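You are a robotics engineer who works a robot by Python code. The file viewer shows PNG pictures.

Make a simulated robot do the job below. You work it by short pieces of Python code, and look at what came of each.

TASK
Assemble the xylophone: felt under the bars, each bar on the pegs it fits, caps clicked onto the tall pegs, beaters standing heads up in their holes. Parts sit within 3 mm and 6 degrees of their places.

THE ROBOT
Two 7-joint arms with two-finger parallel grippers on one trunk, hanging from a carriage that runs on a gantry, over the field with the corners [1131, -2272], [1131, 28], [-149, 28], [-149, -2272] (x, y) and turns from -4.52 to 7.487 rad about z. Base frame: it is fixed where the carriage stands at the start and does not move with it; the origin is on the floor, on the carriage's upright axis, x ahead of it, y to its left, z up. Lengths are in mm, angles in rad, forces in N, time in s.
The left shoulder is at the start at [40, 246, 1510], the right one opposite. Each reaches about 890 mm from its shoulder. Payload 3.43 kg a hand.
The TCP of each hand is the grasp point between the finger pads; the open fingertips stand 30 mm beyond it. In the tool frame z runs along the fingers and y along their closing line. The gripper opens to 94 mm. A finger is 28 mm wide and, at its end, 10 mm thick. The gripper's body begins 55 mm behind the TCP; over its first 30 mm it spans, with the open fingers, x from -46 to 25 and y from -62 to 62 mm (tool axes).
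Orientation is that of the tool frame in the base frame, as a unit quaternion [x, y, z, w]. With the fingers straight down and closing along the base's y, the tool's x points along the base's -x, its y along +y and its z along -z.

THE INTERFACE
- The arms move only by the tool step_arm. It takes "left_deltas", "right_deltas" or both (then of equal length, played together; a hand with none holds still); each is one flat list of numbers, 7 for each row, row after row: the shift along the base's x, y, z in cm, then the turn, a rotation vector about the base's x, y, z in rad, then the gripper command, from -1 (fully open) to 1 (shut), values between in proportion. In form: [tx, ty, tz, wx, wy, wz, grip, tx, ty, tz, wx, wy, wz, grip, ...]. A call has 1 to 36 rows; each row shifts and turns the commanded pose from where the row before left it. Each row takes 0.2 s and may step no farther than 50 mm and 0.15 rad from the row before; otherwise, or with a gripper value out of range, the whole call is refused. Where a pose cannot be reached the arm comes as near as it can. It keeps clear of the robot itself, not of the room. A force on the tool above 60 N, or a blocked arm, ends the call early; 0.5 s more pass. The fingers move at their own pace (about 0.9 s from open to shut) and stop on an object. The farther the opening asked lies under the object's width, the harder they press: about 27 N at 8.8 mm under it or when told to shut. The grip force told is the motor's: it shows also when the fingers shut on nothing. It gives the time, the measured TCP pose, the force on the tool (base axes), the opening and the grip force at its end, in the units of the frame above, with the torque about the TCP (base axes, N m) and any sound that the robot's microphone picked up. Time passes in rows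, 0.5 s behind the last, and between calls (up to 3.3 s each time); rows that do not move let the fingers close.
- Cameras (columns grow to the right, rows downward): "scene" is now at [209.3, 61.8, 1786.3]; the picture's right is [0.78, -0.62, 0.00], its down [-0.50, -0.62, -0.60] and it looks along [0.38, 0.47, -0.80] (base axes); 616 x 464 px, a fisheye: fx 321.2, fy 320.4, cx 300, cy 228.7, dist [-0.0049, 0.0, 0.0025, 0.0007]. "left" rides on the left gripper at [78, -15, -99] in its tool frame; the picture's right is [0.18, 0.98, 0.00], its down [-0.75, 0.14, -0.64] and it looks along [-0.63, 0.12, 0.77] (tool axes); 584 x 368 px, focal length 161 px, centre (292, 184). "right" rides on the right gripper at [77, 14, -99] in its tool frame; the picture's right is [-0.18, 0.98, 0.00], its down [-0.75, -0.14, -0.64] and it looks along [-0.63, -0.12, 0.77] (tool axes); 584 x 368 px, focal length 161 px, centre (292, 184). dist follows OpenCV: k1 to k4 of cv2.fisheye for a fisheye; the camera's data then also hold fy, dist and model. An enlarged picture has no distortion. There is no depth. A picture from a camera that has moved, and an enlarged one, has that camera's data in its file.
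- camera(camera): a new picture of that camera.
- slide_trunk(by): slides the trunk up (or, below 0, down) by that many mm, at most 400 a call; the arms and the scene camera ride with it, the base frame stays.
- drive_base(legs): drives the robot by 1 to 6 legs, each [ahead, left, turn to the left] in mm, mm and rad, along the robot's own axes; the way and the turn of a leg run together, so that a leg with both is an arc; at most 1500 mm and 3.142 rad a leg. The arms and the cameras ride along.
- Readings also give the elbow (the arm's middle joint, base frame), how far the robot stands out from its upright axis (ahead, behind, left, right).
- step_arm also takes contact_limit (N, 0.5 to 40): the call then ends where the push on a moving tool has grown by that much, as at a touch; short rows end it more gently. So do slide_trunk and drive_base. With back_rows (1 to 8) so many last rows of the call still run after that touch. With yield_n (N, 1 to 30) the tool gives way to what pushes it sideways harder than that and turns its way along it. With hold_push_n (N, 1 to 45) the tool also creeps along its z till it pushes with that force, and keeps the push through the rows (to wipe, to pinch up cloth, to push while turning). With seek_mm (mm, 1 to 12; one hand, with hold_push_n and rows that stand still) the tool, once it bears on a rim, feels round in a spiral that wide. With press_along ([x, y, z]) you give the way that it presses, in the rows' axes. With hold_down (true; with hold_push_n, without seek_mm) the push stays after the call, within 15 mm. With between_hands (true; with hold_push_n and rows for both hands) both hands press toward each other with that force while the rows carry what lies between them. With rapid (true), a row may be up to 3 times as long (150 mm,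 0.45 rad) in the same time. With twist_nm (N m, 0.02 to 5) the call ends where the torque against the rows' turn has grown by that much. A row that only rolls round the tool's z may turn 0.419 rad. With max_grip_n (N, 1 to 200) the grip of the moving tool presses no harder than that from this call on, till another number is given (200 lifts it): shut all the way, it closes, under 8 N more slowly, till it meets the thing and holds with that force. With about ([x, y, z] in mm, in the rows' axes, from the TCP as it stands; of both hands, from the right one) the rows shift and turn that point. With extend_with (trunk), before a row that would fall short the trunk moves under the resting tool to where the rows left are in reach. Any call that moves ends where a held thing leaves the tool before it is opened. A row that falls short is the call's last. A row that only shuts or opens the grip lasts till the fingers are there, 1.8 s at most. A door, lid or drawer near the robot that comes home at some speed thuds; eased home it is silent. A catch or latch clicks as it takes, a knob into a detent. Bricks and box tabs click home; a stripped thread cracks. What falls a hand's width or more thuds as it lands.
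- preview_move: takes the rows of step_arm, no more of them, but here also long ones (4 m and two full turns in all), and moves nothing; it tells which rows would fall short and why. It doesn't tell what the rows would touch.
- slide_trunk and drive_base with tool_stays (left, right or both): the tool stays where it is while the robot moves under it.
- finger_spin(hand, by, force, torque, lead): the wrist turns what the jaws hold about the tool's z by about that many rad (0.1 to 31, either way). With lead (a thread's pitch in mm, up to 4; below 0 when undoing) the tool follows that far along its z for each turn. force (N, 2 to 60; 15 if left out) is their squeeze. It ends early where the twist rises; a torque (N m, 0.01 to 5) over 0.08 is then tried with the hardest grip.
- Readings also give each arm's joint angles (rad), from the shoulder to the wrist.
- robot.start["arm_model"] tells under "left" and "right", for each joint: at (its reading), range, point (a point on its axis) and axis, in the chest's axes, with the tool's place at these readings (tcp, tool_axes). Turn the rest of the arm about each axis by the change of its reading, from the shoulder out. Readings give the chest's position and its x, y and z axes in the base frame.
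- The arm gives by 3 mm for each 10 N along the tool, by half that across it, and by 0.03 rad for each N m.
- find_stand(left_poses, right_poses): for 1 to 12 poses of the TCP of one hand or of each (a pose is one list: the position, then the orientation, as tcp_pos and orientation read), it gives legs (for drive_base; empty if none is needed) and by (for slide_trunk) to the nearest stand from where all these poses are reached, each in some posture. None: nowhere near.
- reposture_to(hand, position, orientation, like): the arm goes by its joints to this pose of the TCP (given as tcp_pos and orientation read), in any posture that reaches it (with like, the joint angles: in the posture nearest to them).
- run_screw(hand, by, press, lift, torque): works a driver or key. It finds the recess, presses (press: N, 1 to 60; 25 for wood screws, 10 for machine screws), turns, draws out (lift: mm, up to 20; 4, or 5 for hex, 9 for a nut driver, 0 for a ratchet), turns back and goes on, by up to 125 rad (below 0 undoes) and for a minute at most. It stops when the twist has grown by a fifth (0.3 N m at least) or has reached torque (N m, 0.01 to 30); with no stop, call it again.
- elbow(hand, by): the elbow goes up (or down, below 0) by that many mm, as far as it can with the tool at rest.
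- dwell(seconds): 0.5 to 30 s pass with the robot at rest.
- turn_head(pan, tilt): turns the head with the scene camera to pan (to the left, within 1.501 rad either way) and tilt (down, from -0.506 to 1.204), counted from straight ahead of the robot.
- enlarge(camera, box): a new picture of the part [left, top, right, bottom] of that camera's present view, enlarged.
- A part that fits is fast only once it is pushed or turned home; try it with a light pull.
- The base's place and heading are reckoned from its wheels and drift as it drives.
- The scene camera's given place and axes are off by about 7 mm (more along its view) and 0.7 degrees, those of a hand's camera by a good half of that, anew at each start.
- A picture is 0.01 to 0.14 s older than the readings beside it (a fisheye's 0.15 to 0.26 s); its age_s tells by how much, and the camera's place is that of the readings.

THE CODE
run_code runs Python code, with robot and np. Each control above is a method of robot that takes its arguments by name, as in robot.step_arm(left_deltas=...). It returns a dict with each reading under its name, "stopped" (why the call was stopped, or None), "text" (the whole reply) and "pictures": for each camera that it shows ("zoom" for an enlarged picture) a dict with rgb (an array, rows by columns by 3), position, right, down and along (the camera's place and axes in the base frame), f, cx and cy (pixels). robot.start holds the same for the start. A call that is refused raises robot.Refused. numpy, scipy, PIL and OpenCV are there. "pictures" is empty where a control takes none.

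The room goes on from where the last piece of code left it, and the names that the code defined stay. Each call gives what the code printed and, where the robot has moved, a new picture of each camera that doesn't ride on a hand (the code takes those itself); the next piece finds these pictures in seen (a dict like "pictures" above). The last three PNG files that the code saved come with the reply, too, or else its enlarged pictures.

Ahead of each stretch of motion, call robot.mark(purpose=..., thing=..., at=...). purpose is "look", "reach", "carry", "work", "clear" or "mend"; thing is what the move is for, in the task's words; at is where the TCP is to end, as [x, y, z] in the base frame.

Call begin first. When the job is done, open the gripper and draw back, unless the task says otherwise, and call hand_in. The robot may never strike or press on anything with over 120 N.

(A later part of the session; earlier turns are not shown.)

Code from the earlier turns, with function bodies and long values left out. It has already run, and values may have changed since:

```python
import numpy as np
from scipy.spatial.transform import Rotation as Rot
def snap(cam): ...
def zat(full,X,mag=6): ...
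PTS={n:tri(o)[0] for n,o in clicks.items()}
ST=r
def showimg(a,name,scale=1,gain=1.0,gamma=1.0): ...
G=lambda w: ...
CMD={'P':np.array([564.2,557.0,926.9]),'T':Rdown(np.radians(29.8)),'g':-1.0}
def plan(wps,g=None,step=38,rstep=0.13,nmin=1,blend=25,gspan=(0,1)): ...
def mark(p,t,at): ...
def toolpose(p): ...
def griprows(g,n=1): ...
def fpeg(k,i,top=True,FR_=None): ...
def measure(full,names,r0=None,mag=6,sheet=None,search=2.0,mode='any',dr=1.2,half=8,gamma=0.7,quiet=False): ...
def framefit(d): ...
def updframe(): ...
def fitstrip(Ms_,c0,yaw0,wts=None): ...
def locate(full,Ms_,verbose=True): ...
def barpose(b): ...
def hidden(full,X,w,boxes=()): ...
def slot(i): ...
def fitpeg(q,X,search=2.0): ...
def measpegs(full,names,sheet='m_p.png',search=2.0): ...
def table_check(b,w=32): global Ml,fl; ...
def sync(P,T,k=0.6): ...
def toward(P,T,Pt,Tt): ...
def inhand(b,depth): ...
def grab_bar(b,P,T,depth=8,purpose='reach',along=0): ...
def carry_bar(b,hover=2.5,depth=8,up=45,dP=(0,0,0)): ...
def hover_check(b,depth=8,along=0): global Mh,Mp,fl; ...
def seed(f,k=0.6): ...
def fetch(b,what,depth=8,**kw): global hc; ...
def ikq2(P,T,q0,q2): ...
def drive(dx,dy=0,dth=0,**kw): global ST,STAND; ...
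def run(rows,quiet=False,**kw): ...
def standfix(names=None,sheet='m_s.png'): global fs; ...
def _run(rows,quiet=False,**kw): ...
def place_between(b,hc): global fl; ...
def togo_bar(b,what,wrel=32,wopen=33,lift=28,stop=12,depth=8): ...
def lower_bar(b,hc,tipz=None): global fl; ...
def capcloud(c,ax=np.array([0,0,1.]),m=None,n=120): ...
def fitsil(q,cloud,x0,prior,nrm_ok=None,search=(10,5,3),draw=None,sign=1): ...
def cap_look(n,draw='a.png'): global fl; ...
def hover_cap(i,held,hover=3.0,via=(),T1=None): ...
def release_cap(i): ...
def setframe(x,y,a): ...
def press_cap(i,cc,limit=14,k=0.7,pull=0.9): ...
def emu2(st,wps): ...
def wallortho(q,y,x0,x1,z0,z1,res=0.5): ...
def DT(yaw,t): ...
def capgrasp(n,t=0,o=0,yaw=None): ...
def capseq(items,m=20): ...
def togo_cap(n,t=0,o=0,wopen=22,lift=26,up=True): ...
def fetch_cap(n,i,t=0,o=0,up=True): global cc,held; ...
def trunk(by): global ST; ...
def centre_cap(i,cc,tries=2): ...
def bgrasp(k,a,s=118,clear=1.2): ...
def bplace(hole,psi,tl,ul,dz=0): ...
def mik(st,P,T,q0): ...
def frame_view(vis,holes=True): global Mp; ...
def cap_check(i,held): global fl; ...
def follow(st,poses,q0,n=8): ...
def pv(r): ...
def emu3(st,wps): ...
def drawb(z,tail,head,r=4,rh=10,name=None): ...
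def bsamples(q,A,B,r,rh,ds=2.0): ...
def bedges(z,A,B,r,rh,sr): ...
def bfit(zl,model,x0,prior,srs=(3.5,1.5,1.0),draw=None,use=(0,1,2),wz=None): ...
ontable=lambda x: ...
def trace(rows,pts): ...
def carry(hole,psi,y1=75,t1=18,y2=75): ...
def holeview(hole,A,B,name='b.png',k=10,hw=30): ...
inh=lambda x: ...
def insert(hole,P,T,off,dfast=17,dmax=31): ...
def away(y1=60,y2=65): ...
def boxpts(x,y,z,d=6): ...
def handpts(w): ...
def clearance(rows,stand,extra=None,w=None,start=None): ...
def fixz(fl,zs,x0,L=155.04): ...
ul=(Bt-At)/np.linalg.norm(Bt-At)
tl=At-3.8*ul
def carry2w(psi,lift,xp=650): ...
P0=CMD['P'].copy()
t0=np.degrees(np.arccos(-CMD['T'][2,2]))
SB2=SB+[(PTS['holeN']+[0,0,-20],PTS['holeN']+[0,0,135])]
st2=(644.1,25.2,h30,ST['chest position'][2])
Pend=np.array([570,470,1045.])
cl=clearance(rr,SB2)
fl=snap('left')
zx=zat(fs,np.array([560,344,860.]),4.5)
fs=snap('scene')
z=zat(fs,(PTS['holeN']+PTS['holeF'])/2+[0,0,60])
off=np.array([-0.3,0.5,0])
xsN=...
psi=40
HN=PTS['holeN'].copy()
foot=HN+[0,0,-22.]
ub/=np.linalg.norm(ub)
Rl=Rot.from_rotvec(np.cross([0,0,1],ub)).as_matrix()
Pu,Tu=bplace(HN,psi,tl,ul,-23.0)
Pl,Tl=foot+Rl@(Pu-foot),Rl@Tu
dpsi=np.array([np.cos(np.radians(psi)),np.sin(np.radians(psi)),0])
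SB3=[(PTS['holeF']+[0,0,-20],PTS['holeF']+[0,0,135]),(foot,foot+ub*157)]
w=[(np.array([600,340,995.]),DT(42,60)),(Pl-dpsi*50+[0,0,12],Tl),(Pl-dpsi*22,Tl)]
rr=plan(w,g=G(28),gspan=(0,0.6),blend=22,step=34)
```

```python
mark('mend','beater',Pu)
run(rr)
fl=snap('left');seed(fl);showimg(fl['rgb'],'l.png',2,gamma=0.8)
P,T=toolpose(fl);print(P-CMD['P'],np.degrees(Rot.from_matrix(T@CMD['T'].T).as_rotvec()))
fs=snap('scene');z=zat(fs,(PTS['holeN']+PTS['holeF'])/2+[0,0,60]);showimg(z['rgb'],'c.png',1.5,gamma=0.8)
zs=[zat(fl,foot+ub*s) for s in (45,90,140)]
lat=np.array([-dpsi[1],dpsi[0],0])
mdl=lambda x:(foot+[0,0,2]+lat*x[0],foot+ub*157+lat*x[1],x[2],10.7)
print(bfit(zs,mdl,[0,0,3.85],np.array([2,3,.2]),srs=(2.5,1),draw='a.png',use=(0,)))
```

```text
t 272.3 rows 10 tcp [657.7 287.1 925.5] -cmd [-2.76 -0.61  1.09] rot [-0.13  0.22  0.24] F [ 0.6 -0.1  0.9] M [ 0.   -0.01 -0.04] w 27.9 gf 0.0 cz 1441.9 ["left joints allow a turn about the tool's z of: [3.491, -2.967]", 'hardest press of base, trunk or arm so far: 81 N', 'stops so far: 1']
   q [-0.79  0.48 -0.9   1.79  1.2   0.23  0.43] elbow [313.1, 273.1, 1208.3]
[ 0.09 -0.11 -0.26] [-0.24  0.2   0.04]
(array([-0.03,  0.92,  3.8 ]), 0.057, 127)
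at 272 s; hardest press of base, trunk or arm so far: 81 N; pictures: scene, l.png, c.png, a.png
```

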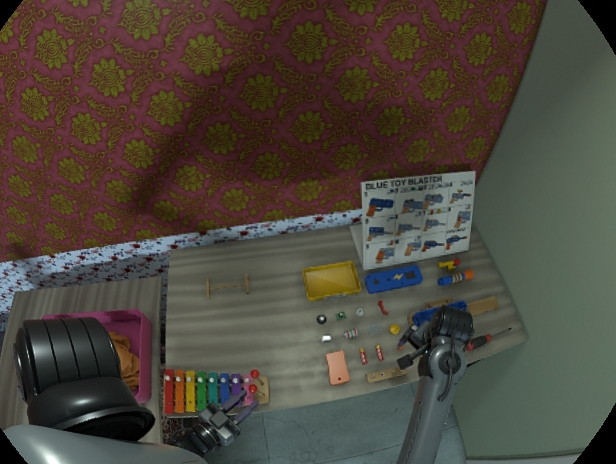

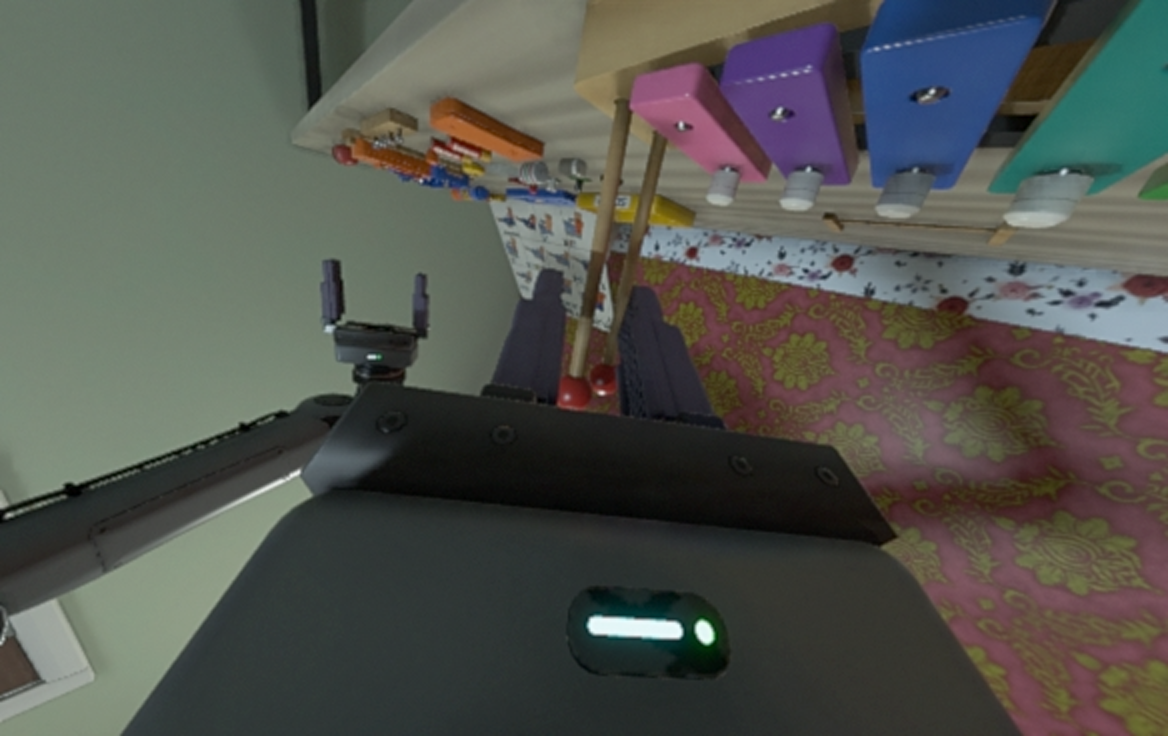

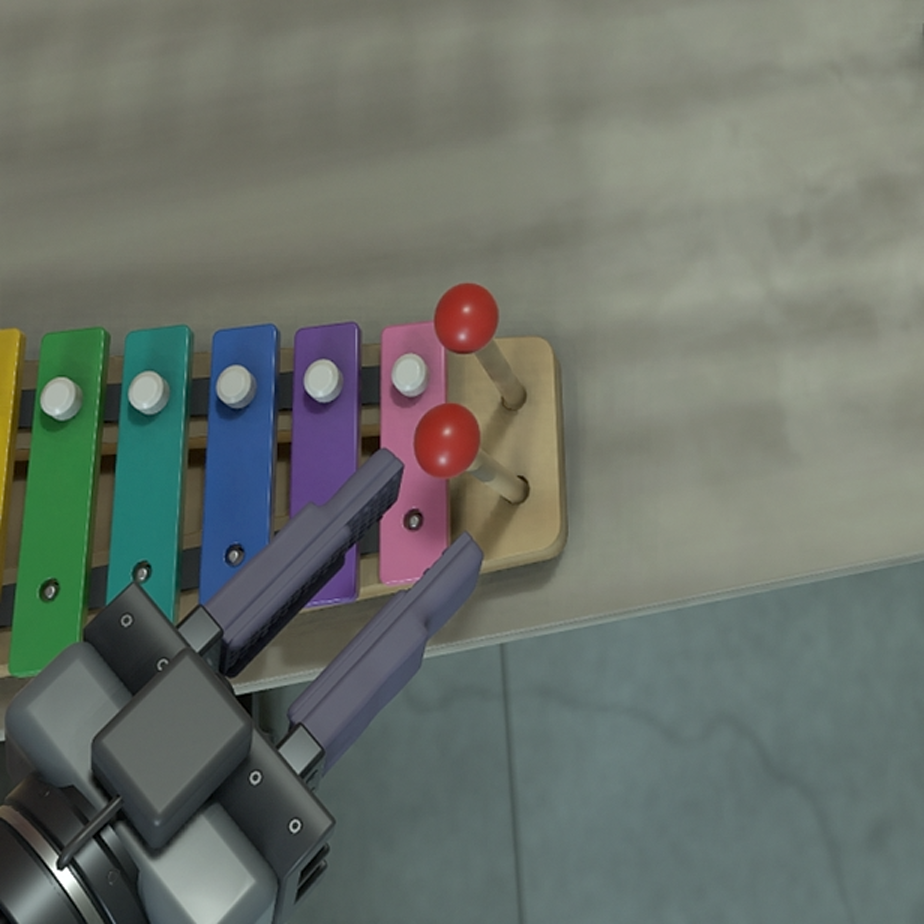

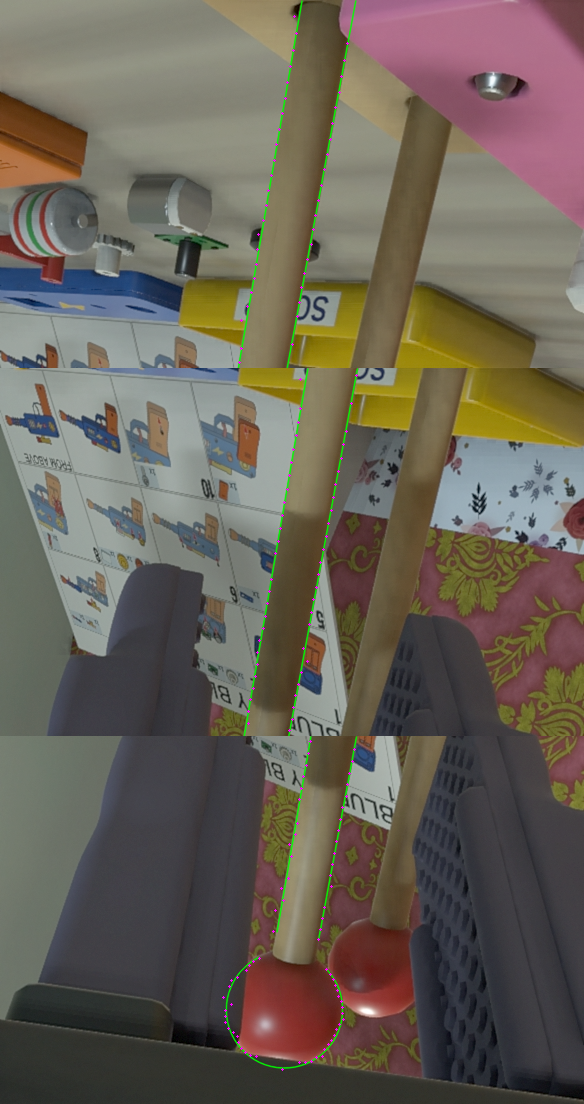

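```python
mark('mend','beater',Pu)
run(plan([(Pl+lat*0.6,Tl)],step=10),quiet=True)
run(griprows(1,1),max_grip_n=8)
def headoff(nm='holeN',x0=(0,0),srs=(6,3,1.5)):
    global fs
    fs=snap('scene');z=zat(fs,(PTS['holeN']+PTS['holeF'])/2+[0,0,60]);H=PTS[nm]+off
    sb=lambda x:(H+[0,0,-20],H+[x[0],x[1],135],3.8,10.7)
    xs,e,n=bfit([z],sb,list(x0),np.array([10,10.]),srs=srs,use=(2,),draw='b.png');print(nm,xs,e,n,'lean deg',round(np.degrees(np.hypot(*xs)/155),2));return xs
xg=headoff('holeN',xsN);xF=headoff('holeF')
```

```text
t 273.3 rows 4 tcp [674.7 302.1 924.4] -cmd [-2.22 -0.21 -0.01] rot [-0.13  0.22  0.24] F [ 0.4  0.  -0.6] M [ 0.   -0.03  0.  ] w 27.9 gf 0.0 cz 1441.9 ["left joints allow a turn about the tool's z of: [3.491, -2.793]", 'hardest press of base, trunk or arm so far: 81 N', 'stops so far: 1']
t 275.3 rows 1 tcp [673.9 303.2 925.9] -cmd [-3.02  0.89  1.49] rot [-0.18  0.27  0.05] F [ 0.1 -0.4  0. ] M [-0.02 -0.01 -0.01] w 7.0 gf 6.8 cz 1441.9 ["left joints allow a turn about the tool's z of: [3.491, -2.793]", 'hardest press of base, trunk or arm so far: 81 N', 'stops so far: 1']
   q [-0.76  0.49 -0.87  1.81  1.18  0.18  0.42] elbow [318.3, 282.7, 1202.7]
holeN [-5.98 -1.83] 0.151 50 lean deg 2.31
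holeF [ 0.51 -0.36] 0.25 50 lean deg 0.23
at 275 s; hardest press of base, trunk or arm so far: 81 N; pictures: scene, b.png
```

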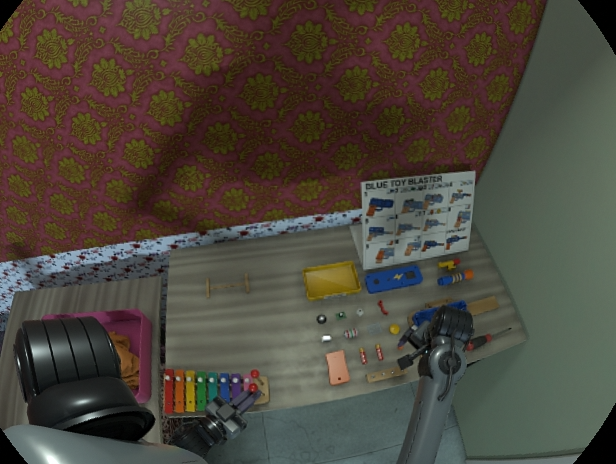

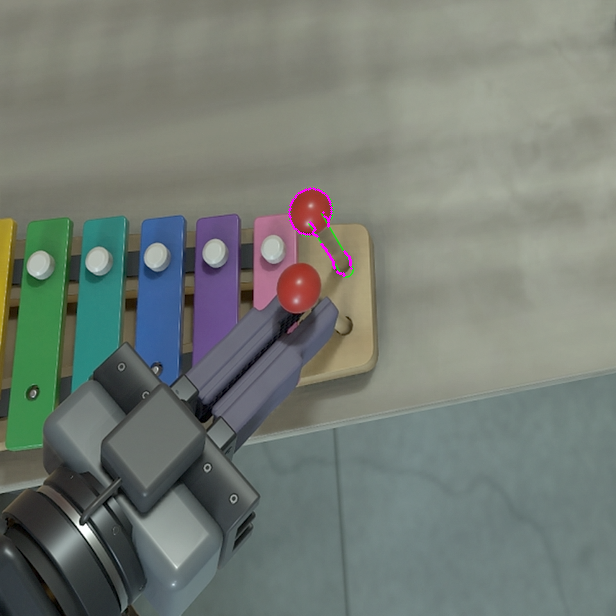

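```python
d=np.r_[np.array([0.35,-0.2])-xg,0]/157
Rc=Rot.from_rotvec(np.cross([0,0,1],d)).as_matrix()
mark('mend','beater',foot+Rc@(CMD['P']-foot))
run(plan([(foot+Rc@(CMD['P']-foot),Rc@CMD['T'])],nmin=4))
xg=headoff('holeN',(0,0))
fl=snap('left');seed(fl);P,T=toolpose(fl);print(P-CMD['P'])
z=zat(fs,HN+[0,0,60]);showimg(z['rgb'][200:420,200:420],'c.png',5,gamma=0.8)
```

```text
t 276.2 rows 4 tcp [679.  303.3 926.8] -cmd [-2.69 -0.23  1.33] rot [-0.08 -0.2   0.05] F [ 0.1 -0.2  0.4] M [ 0.    0.02 -0.02] w 6.7 gf 6.8 cz 1441.9 ["left joints allow a turn about the tool's z of: [3.316, -2.793]", 'hardest press of base, trunk or arm so far: 81 N', 'stops so far: 1']
   q [-0.76  0.5  -0.87  1.84  1.16  0.13  0.38] elbow [314.2, 282.3, 1208.7]
holeN [-1.75 -1.68] 0.181 50 lean deg 0.9
[-0.57  0.04  0.14]
at 276 s; hardest press of base, trunk or arm so far: 81 N; pictures: scene, b.png, c.png
```

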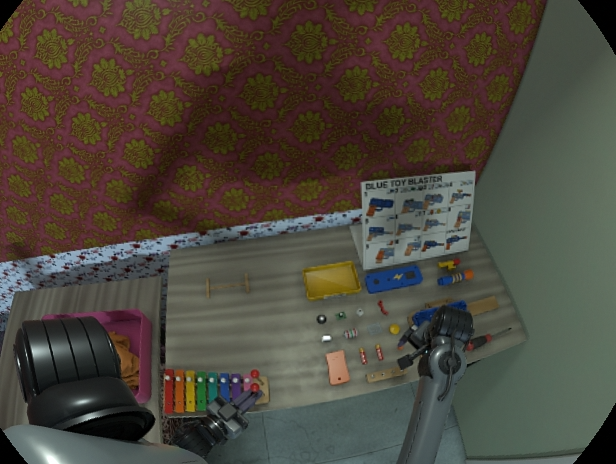

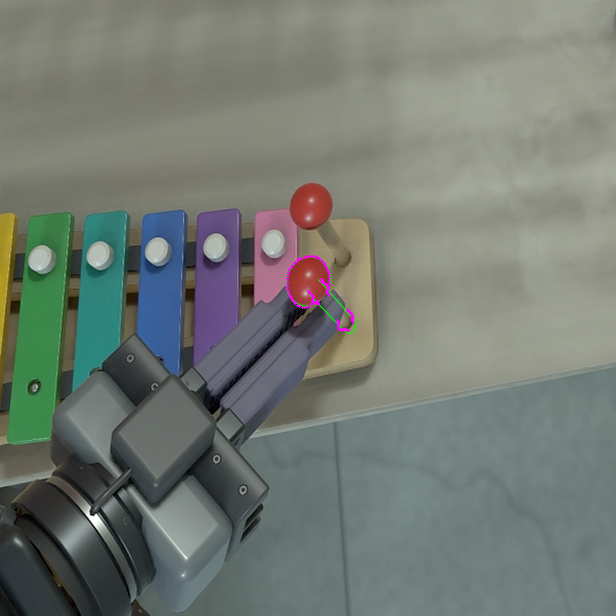

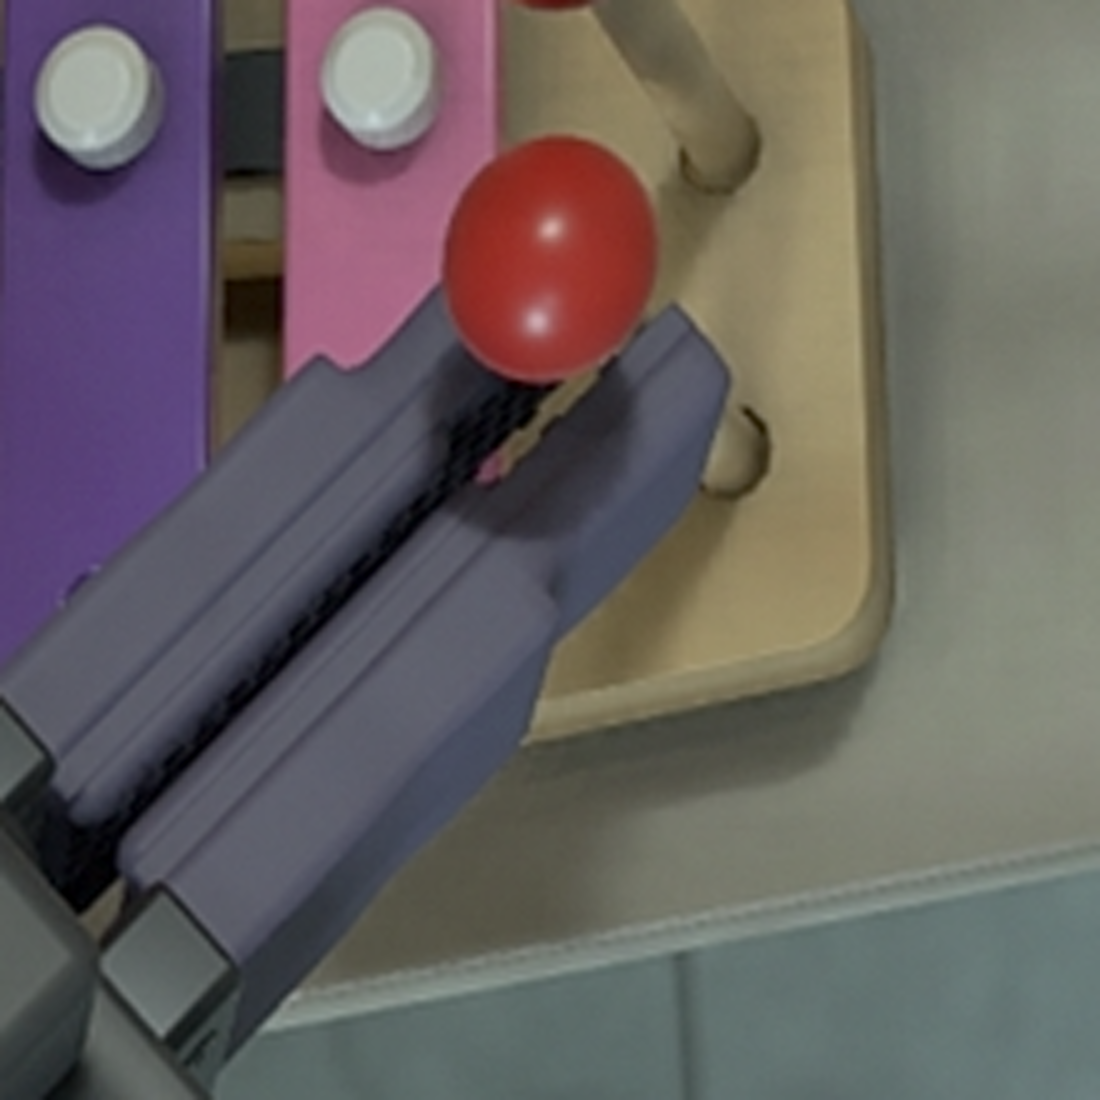

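```python
def heads(x0=(0,0),srs=(6,3,1.5)):
    global fs
    fs=snap('scene');z=zat(fs,(PTS['holeN']+PTS['holeF'])/2+[0,0,60]);out=[]
    for nm,xx in(('holeF',(0,0)),('holeN',x0)):
        H=PTS[nm]+off;sb=lambda x:(H+[0,0,-20],H+[x[0],x[1],135],3.8,10.7)
        out.append(bfit([z],sb,list(xx),np.array([10,10.]),srs=srs,use=(2,))[0])
    print('far',out[0],'near',out[1],'near-far',out[1]-out[0],'lean deg',round(np.degrees(np.hypot(*(out[1]-out[0]))/155),2));showimg(z['rgb'][160:400,220:420],'c.png',4,gamma=0.8);return out[1]-out[0]
dd=heads();dd=heads()
```

```text
far [ 0.51 -0.19] near [-1.76 -1.68] near-far [-2.28 -1.49] lean deg 1.0
far [ 0.52 -0.19] near [-1.75 -1.67] near-far [-2.26 -1.48] lean deg 1.0
at 276 s; hardest press of base, trunk or arm so far: 81 N; pictures: c.png
```

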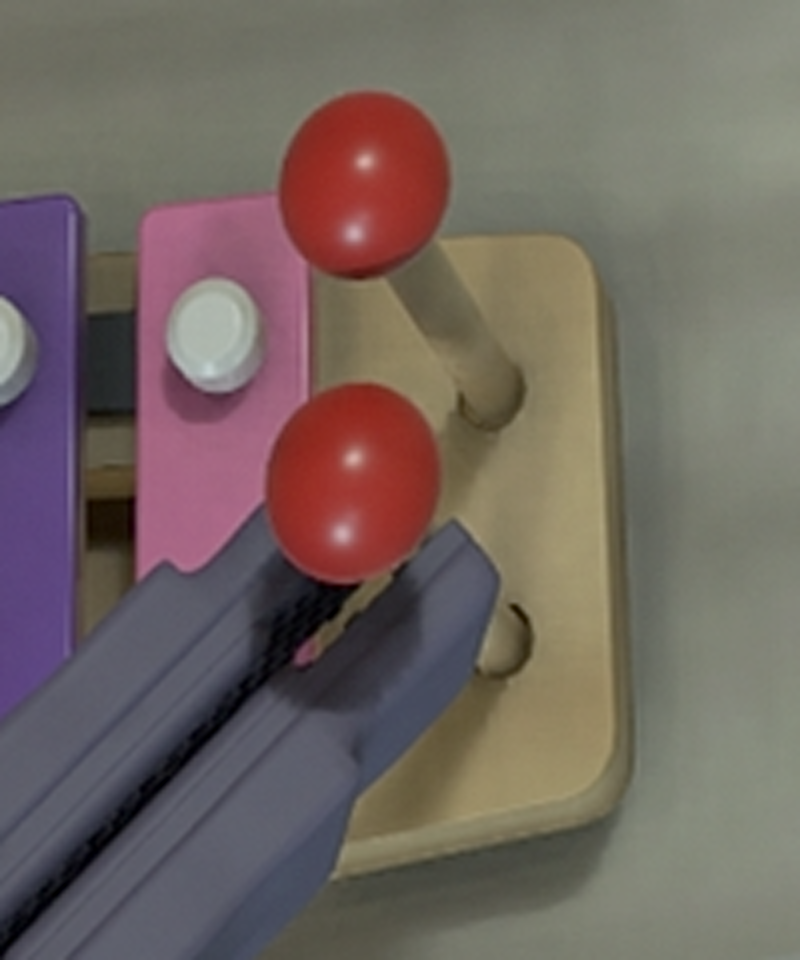

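```python
piv=foot-[0,0,60];d=np.r_[-dd*0.92,0]/217
Rc=Rot.from_rotvec(np.cross([0,0,1],d)).as_matrix()
run(plan([(piv+Rc@(CMD['P']-piv)-[0,0,0.2],Rc@CMD['T'])],nmin=3))
dd=heads()
```

```text
t 276.9 rows 3 tcp [681.1 304.3 925.6] -cmd [-2.31 -0.36  0.05] rot [-0.12 -0.11  0.06] F [-1.5 -0.2  2.5] M [0.06 0.   0.  ] w 6.8 gf 6.8 cz 1442.0 ["left joints allow a turn about the tool's z of: [3.316, -2.793]", 'hardest press of base, trunk or arm so far: 81 N', 'stops so far: 1']
   q [-0.76  0.5  -0.87  1.85  1.16  0.12  0.37] elbow [314.7, 282.8, 1206.4]
far [0.41 0.07] near [1.22 0.12] near-far [0.81 0.05] lean deg 0.3
at 277 s; hardest press of base, trunk or arm so far: 81 N; pictures: scene, c.png
```

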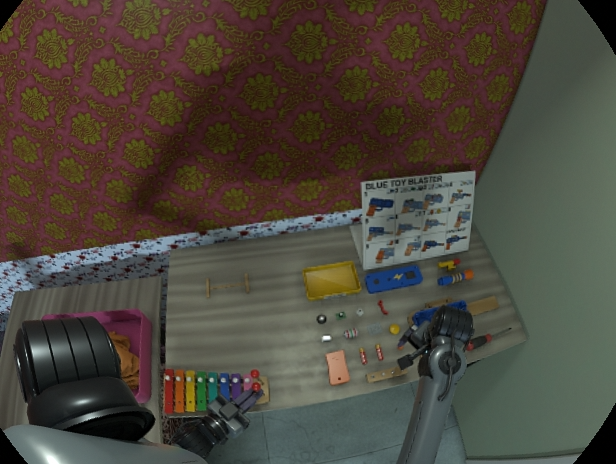

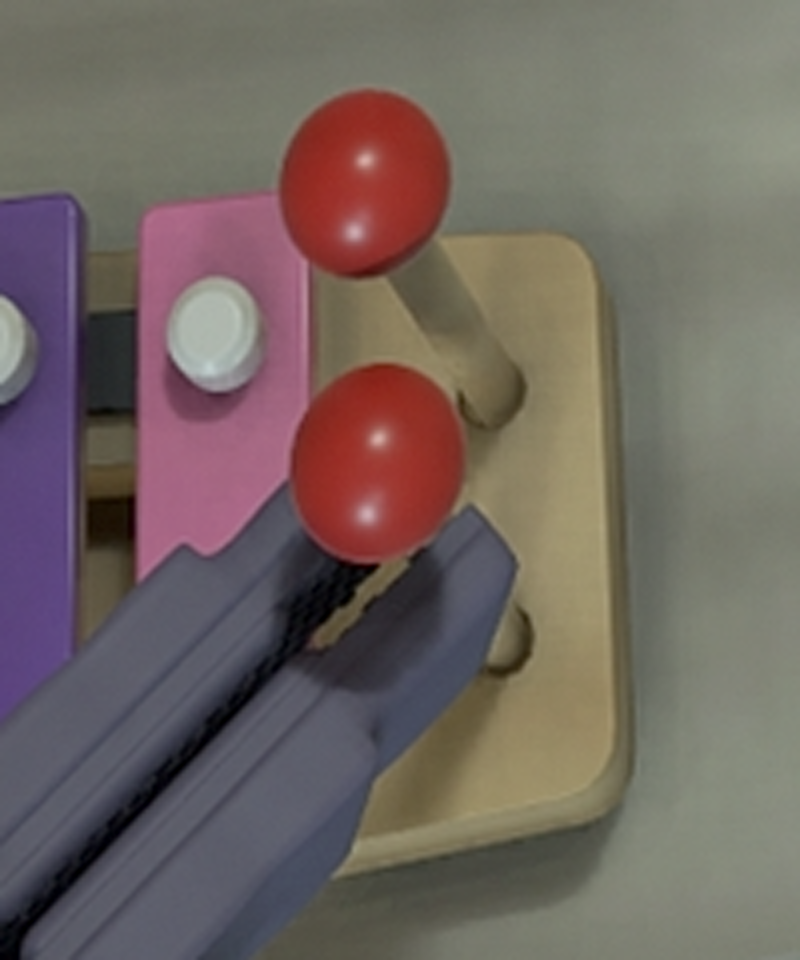

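```python
P0=CMD['P'].copy();Pend=np.array([585,440,1035.])
mark('clear','beater',Pend)
run(griprows(G(28),1))
dd=heads()
fl=snap('left');showimg(fl['rgb'],'l.png',2,gamma=0.8)
```

```text
t 277.7 rows 1 tcp [682.  304.8 925.6] -cmd [-1.41  0.14  0.05] rot [-0.    0.3   0.13] F [-0.4  0.3 -0.2] M [ 0.    0.   -0.01] w 27.7 gf 0.0 cz 1441.8 ["left joints allow a turn about the tool's z of: [3.316, -2.793]", 'hardest press of base, trunk or arm so far: 81 N', 'stops so far: 1']
   q [-0.76  0.5  -0.87  1.85  1.16  0.11  0.36] elbow [317.4, 285.7, 1205.3]
far [ 0.7 -0.3] near [-1.32 -0.97] near-far [-2.02 -0.67] lean deg 0.79
at 278 s; hardest press of base, trunk or arm so far: 81 N; pictures: scene, c.png, l.png
```

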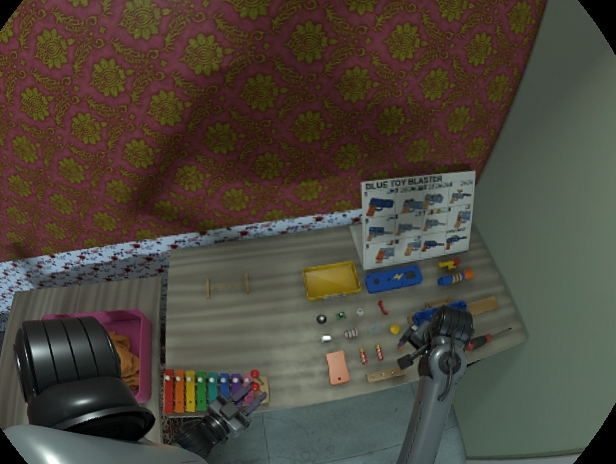

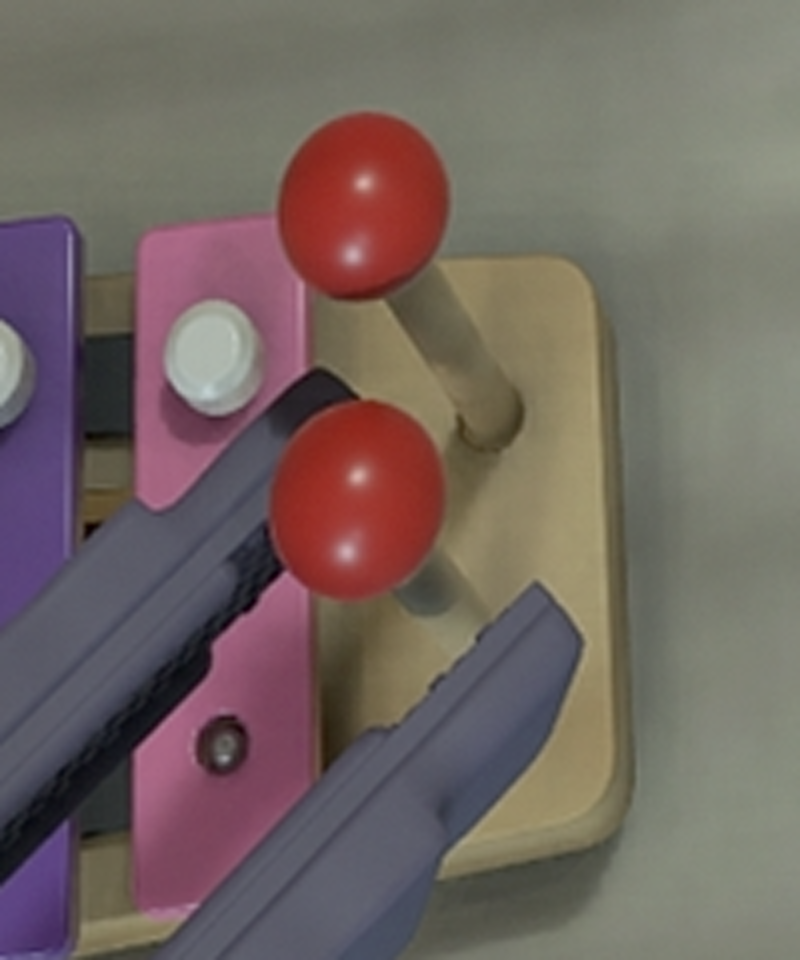

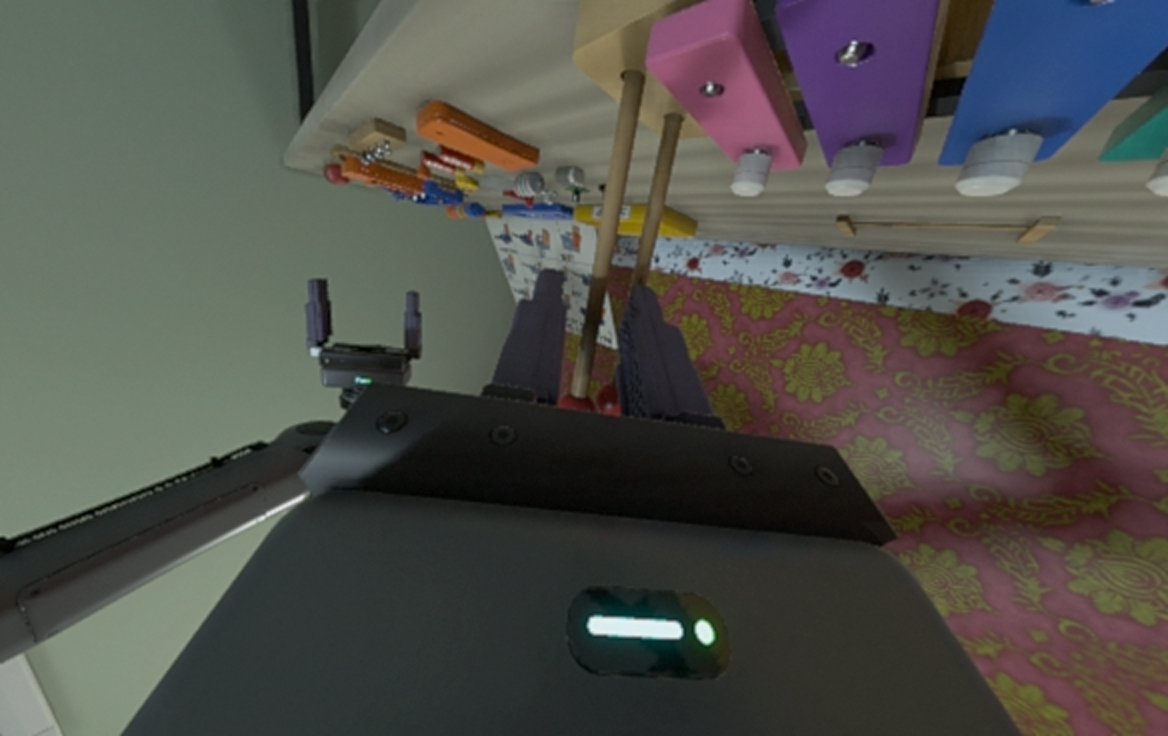

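```python
dd=heads()
run(plan([(P0-dpsi*30+[0,0,3],None)],step=8))
dd=heads((-2,-1))
```

```text
far [ 0.65 -0.35] near [-0.85 -0.38] near-far [-1.5  -0.03] lean deg 0.55
t 279.5 rows 6 tcp [658.6 284.8 929. ] -cmd [-1.83 -0.57  0.45] rot [-0.    0.3   0.13] F [ 0.3  0.1 -0.3] M [ 0.03  0.02 -0.01] w 27.7 gf 0.1 cz 1441.9 ["left joints allow a turn about the tool's z of: [3.316, -2.793]", 'hardest press of base, trunk or arm so far: 81 N', 'stops so far: 1']
   q [-0.81  0.49 -0.89  1.84  1.19  0.17  0.37] elbow [302.5, 274.1, 1212.0]
far [ 0.85 -0.34] near [-0.02 -0.29] near-far [-0.87  0.05] lean deg 0.32
at 280 s; hardest press of base, trunk or arm so far: 81 N; pictures: scene, c.png
```

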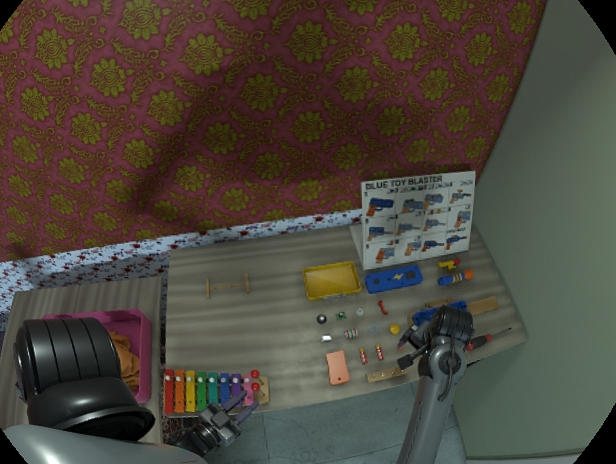

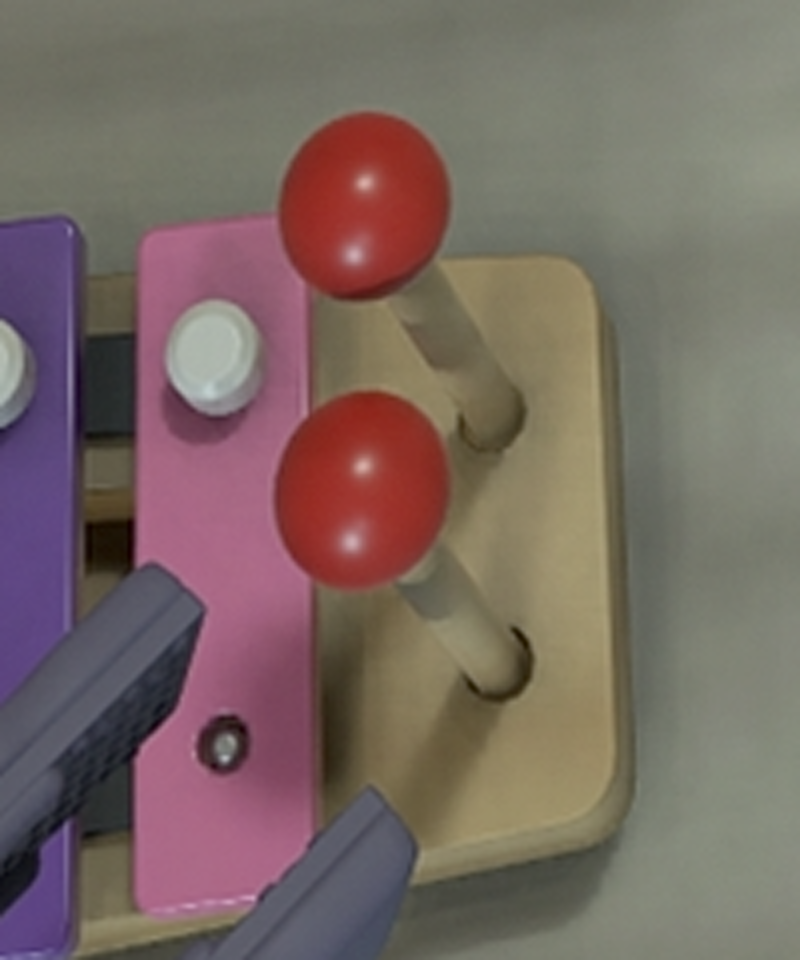

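```python
P1=CMD['P'].copy();Pend=np.array([575,450,1040.])
w=[(P1-dpsi*22+[0,0,14],CMD['T']),(np.array([592,325,990.]),DT(42,60)),(Pend,DT(45,48))]
rr=plan(w,g=-1,gspan=(0.35,0.95),blend=20,step=30);cl=clearance(rr,SB2);print(len(rr),pv(rr));print(cl)
assert pv(rr)=='ok' and cl[:,3].min()>15
mark('clear','beater',Pend)
run(rr)
dd=heads()
zx=zat(fs,np.array([560,344,860.]),5);showimg(zx['rgb'],'b.png',2,gamma=0.8)
fl=snap('left');showimg(fl['rgb'],'l.png',2,gamma=0.8)
```

```text
11 ok
[[ 654  280  934   23   62  107   83   85  122  140  142   70]
 [ 640  278  946   31   69  114   95   93  130  147  150   78]
 [ 624  292  960   33   81  127  107  107  145  154  152   93]
 [ 608  308  975   35   88  141  114  119  163  156  148  112]
 [ 594  326  989   44   95  154  119  136  182  158  145  131]
 [ 589  350 1000   55  106  166  121  145  199  158  114  149]
 [ 585  375 1010   61  117  176  121  153  213  157  119  164]
 [ 582  400 1020   66  125  185  123  165  226  158  134  180]
 [ 578  425 1030   74  135  195  130  177  238  163  144  195]
 [ 576  443 1037   87  146  203  139  189  250  171  151  209]
 [ 575  450 1040   98  155  209  144  196  257  177  158  218]]
t 282.2 rows 11 tcp [ 572.6  449.4 1039.2] -cmd [-2.4 -0.6 -0.8] rot [0.08 0.12 0.11] F [-1.   1.   0.6] M [-0.01 -0.02  0.02] w 94.0 gf 0.1 cz 1442.2 ["left joints allow a turn about the tool's z of: [3.665, -2.094]", 'hardest press of base, trunk or arm so far: 81 N', 'stops so far: 1']
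   q [-1.01  1.42 -0.9   2.39  1.42 -0.39  0.79] elbow [346.2, 519.0, 1387.4]
far [ 0.34 -0.72] near [-0.51 -0.64] near-far [-0.85  0.08] lean deg 0.32
at 282 s; hardest press of base, trunk or arm so far: 81 N; pictures: scene, c.png, b.png, l.png
```

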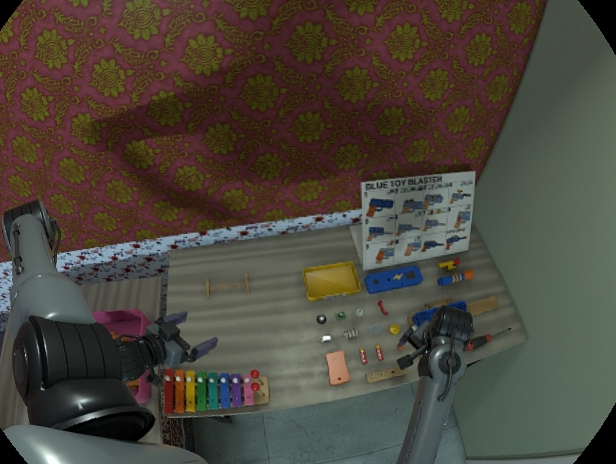

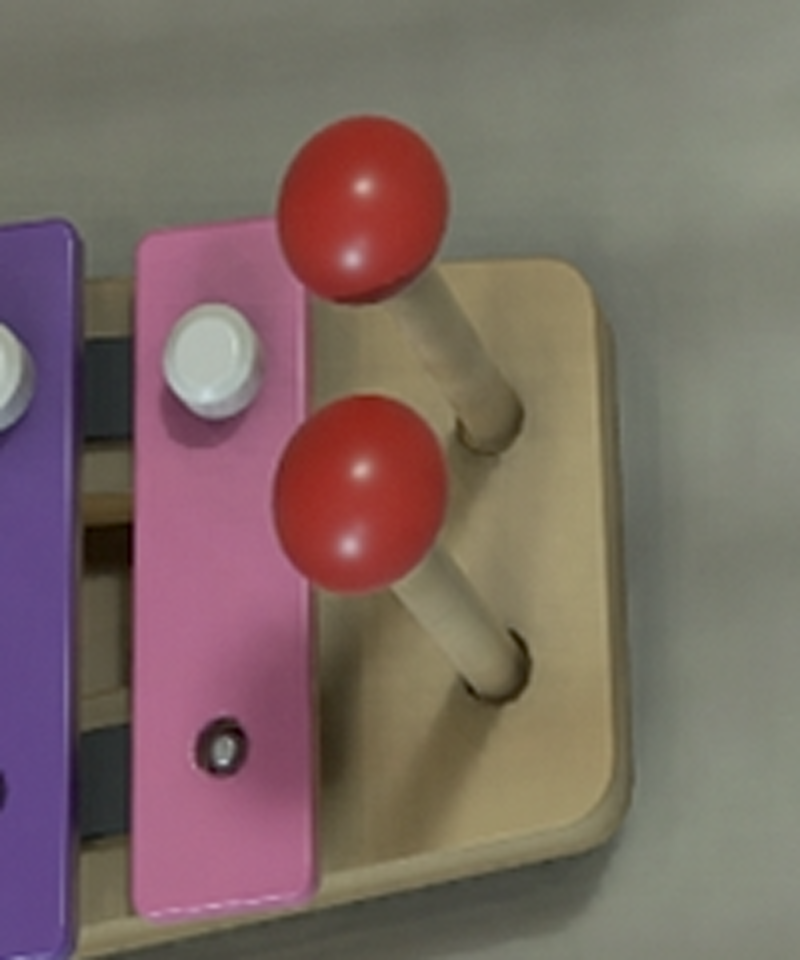

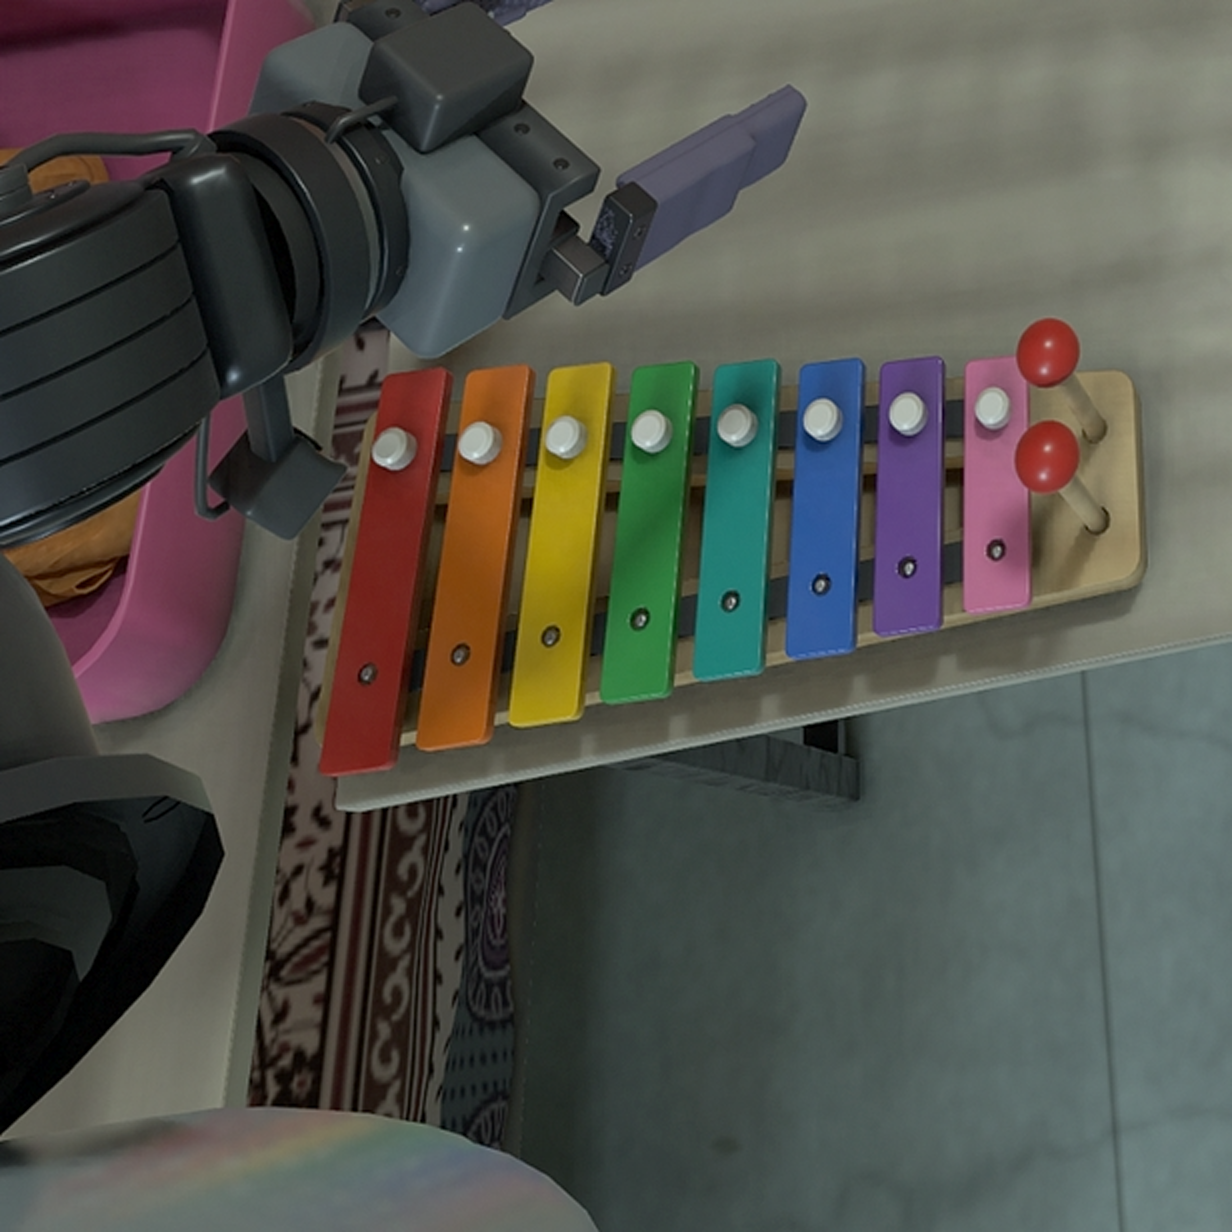

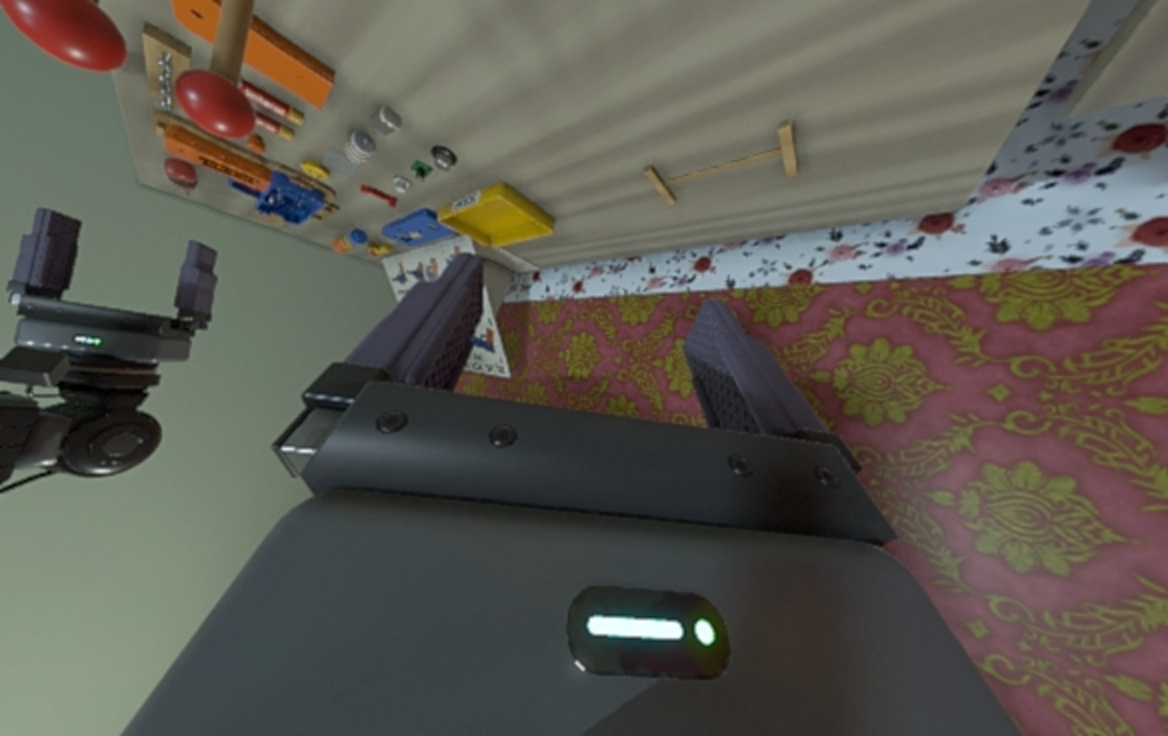

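Request:
hand_in()

```text
Handed in.
```

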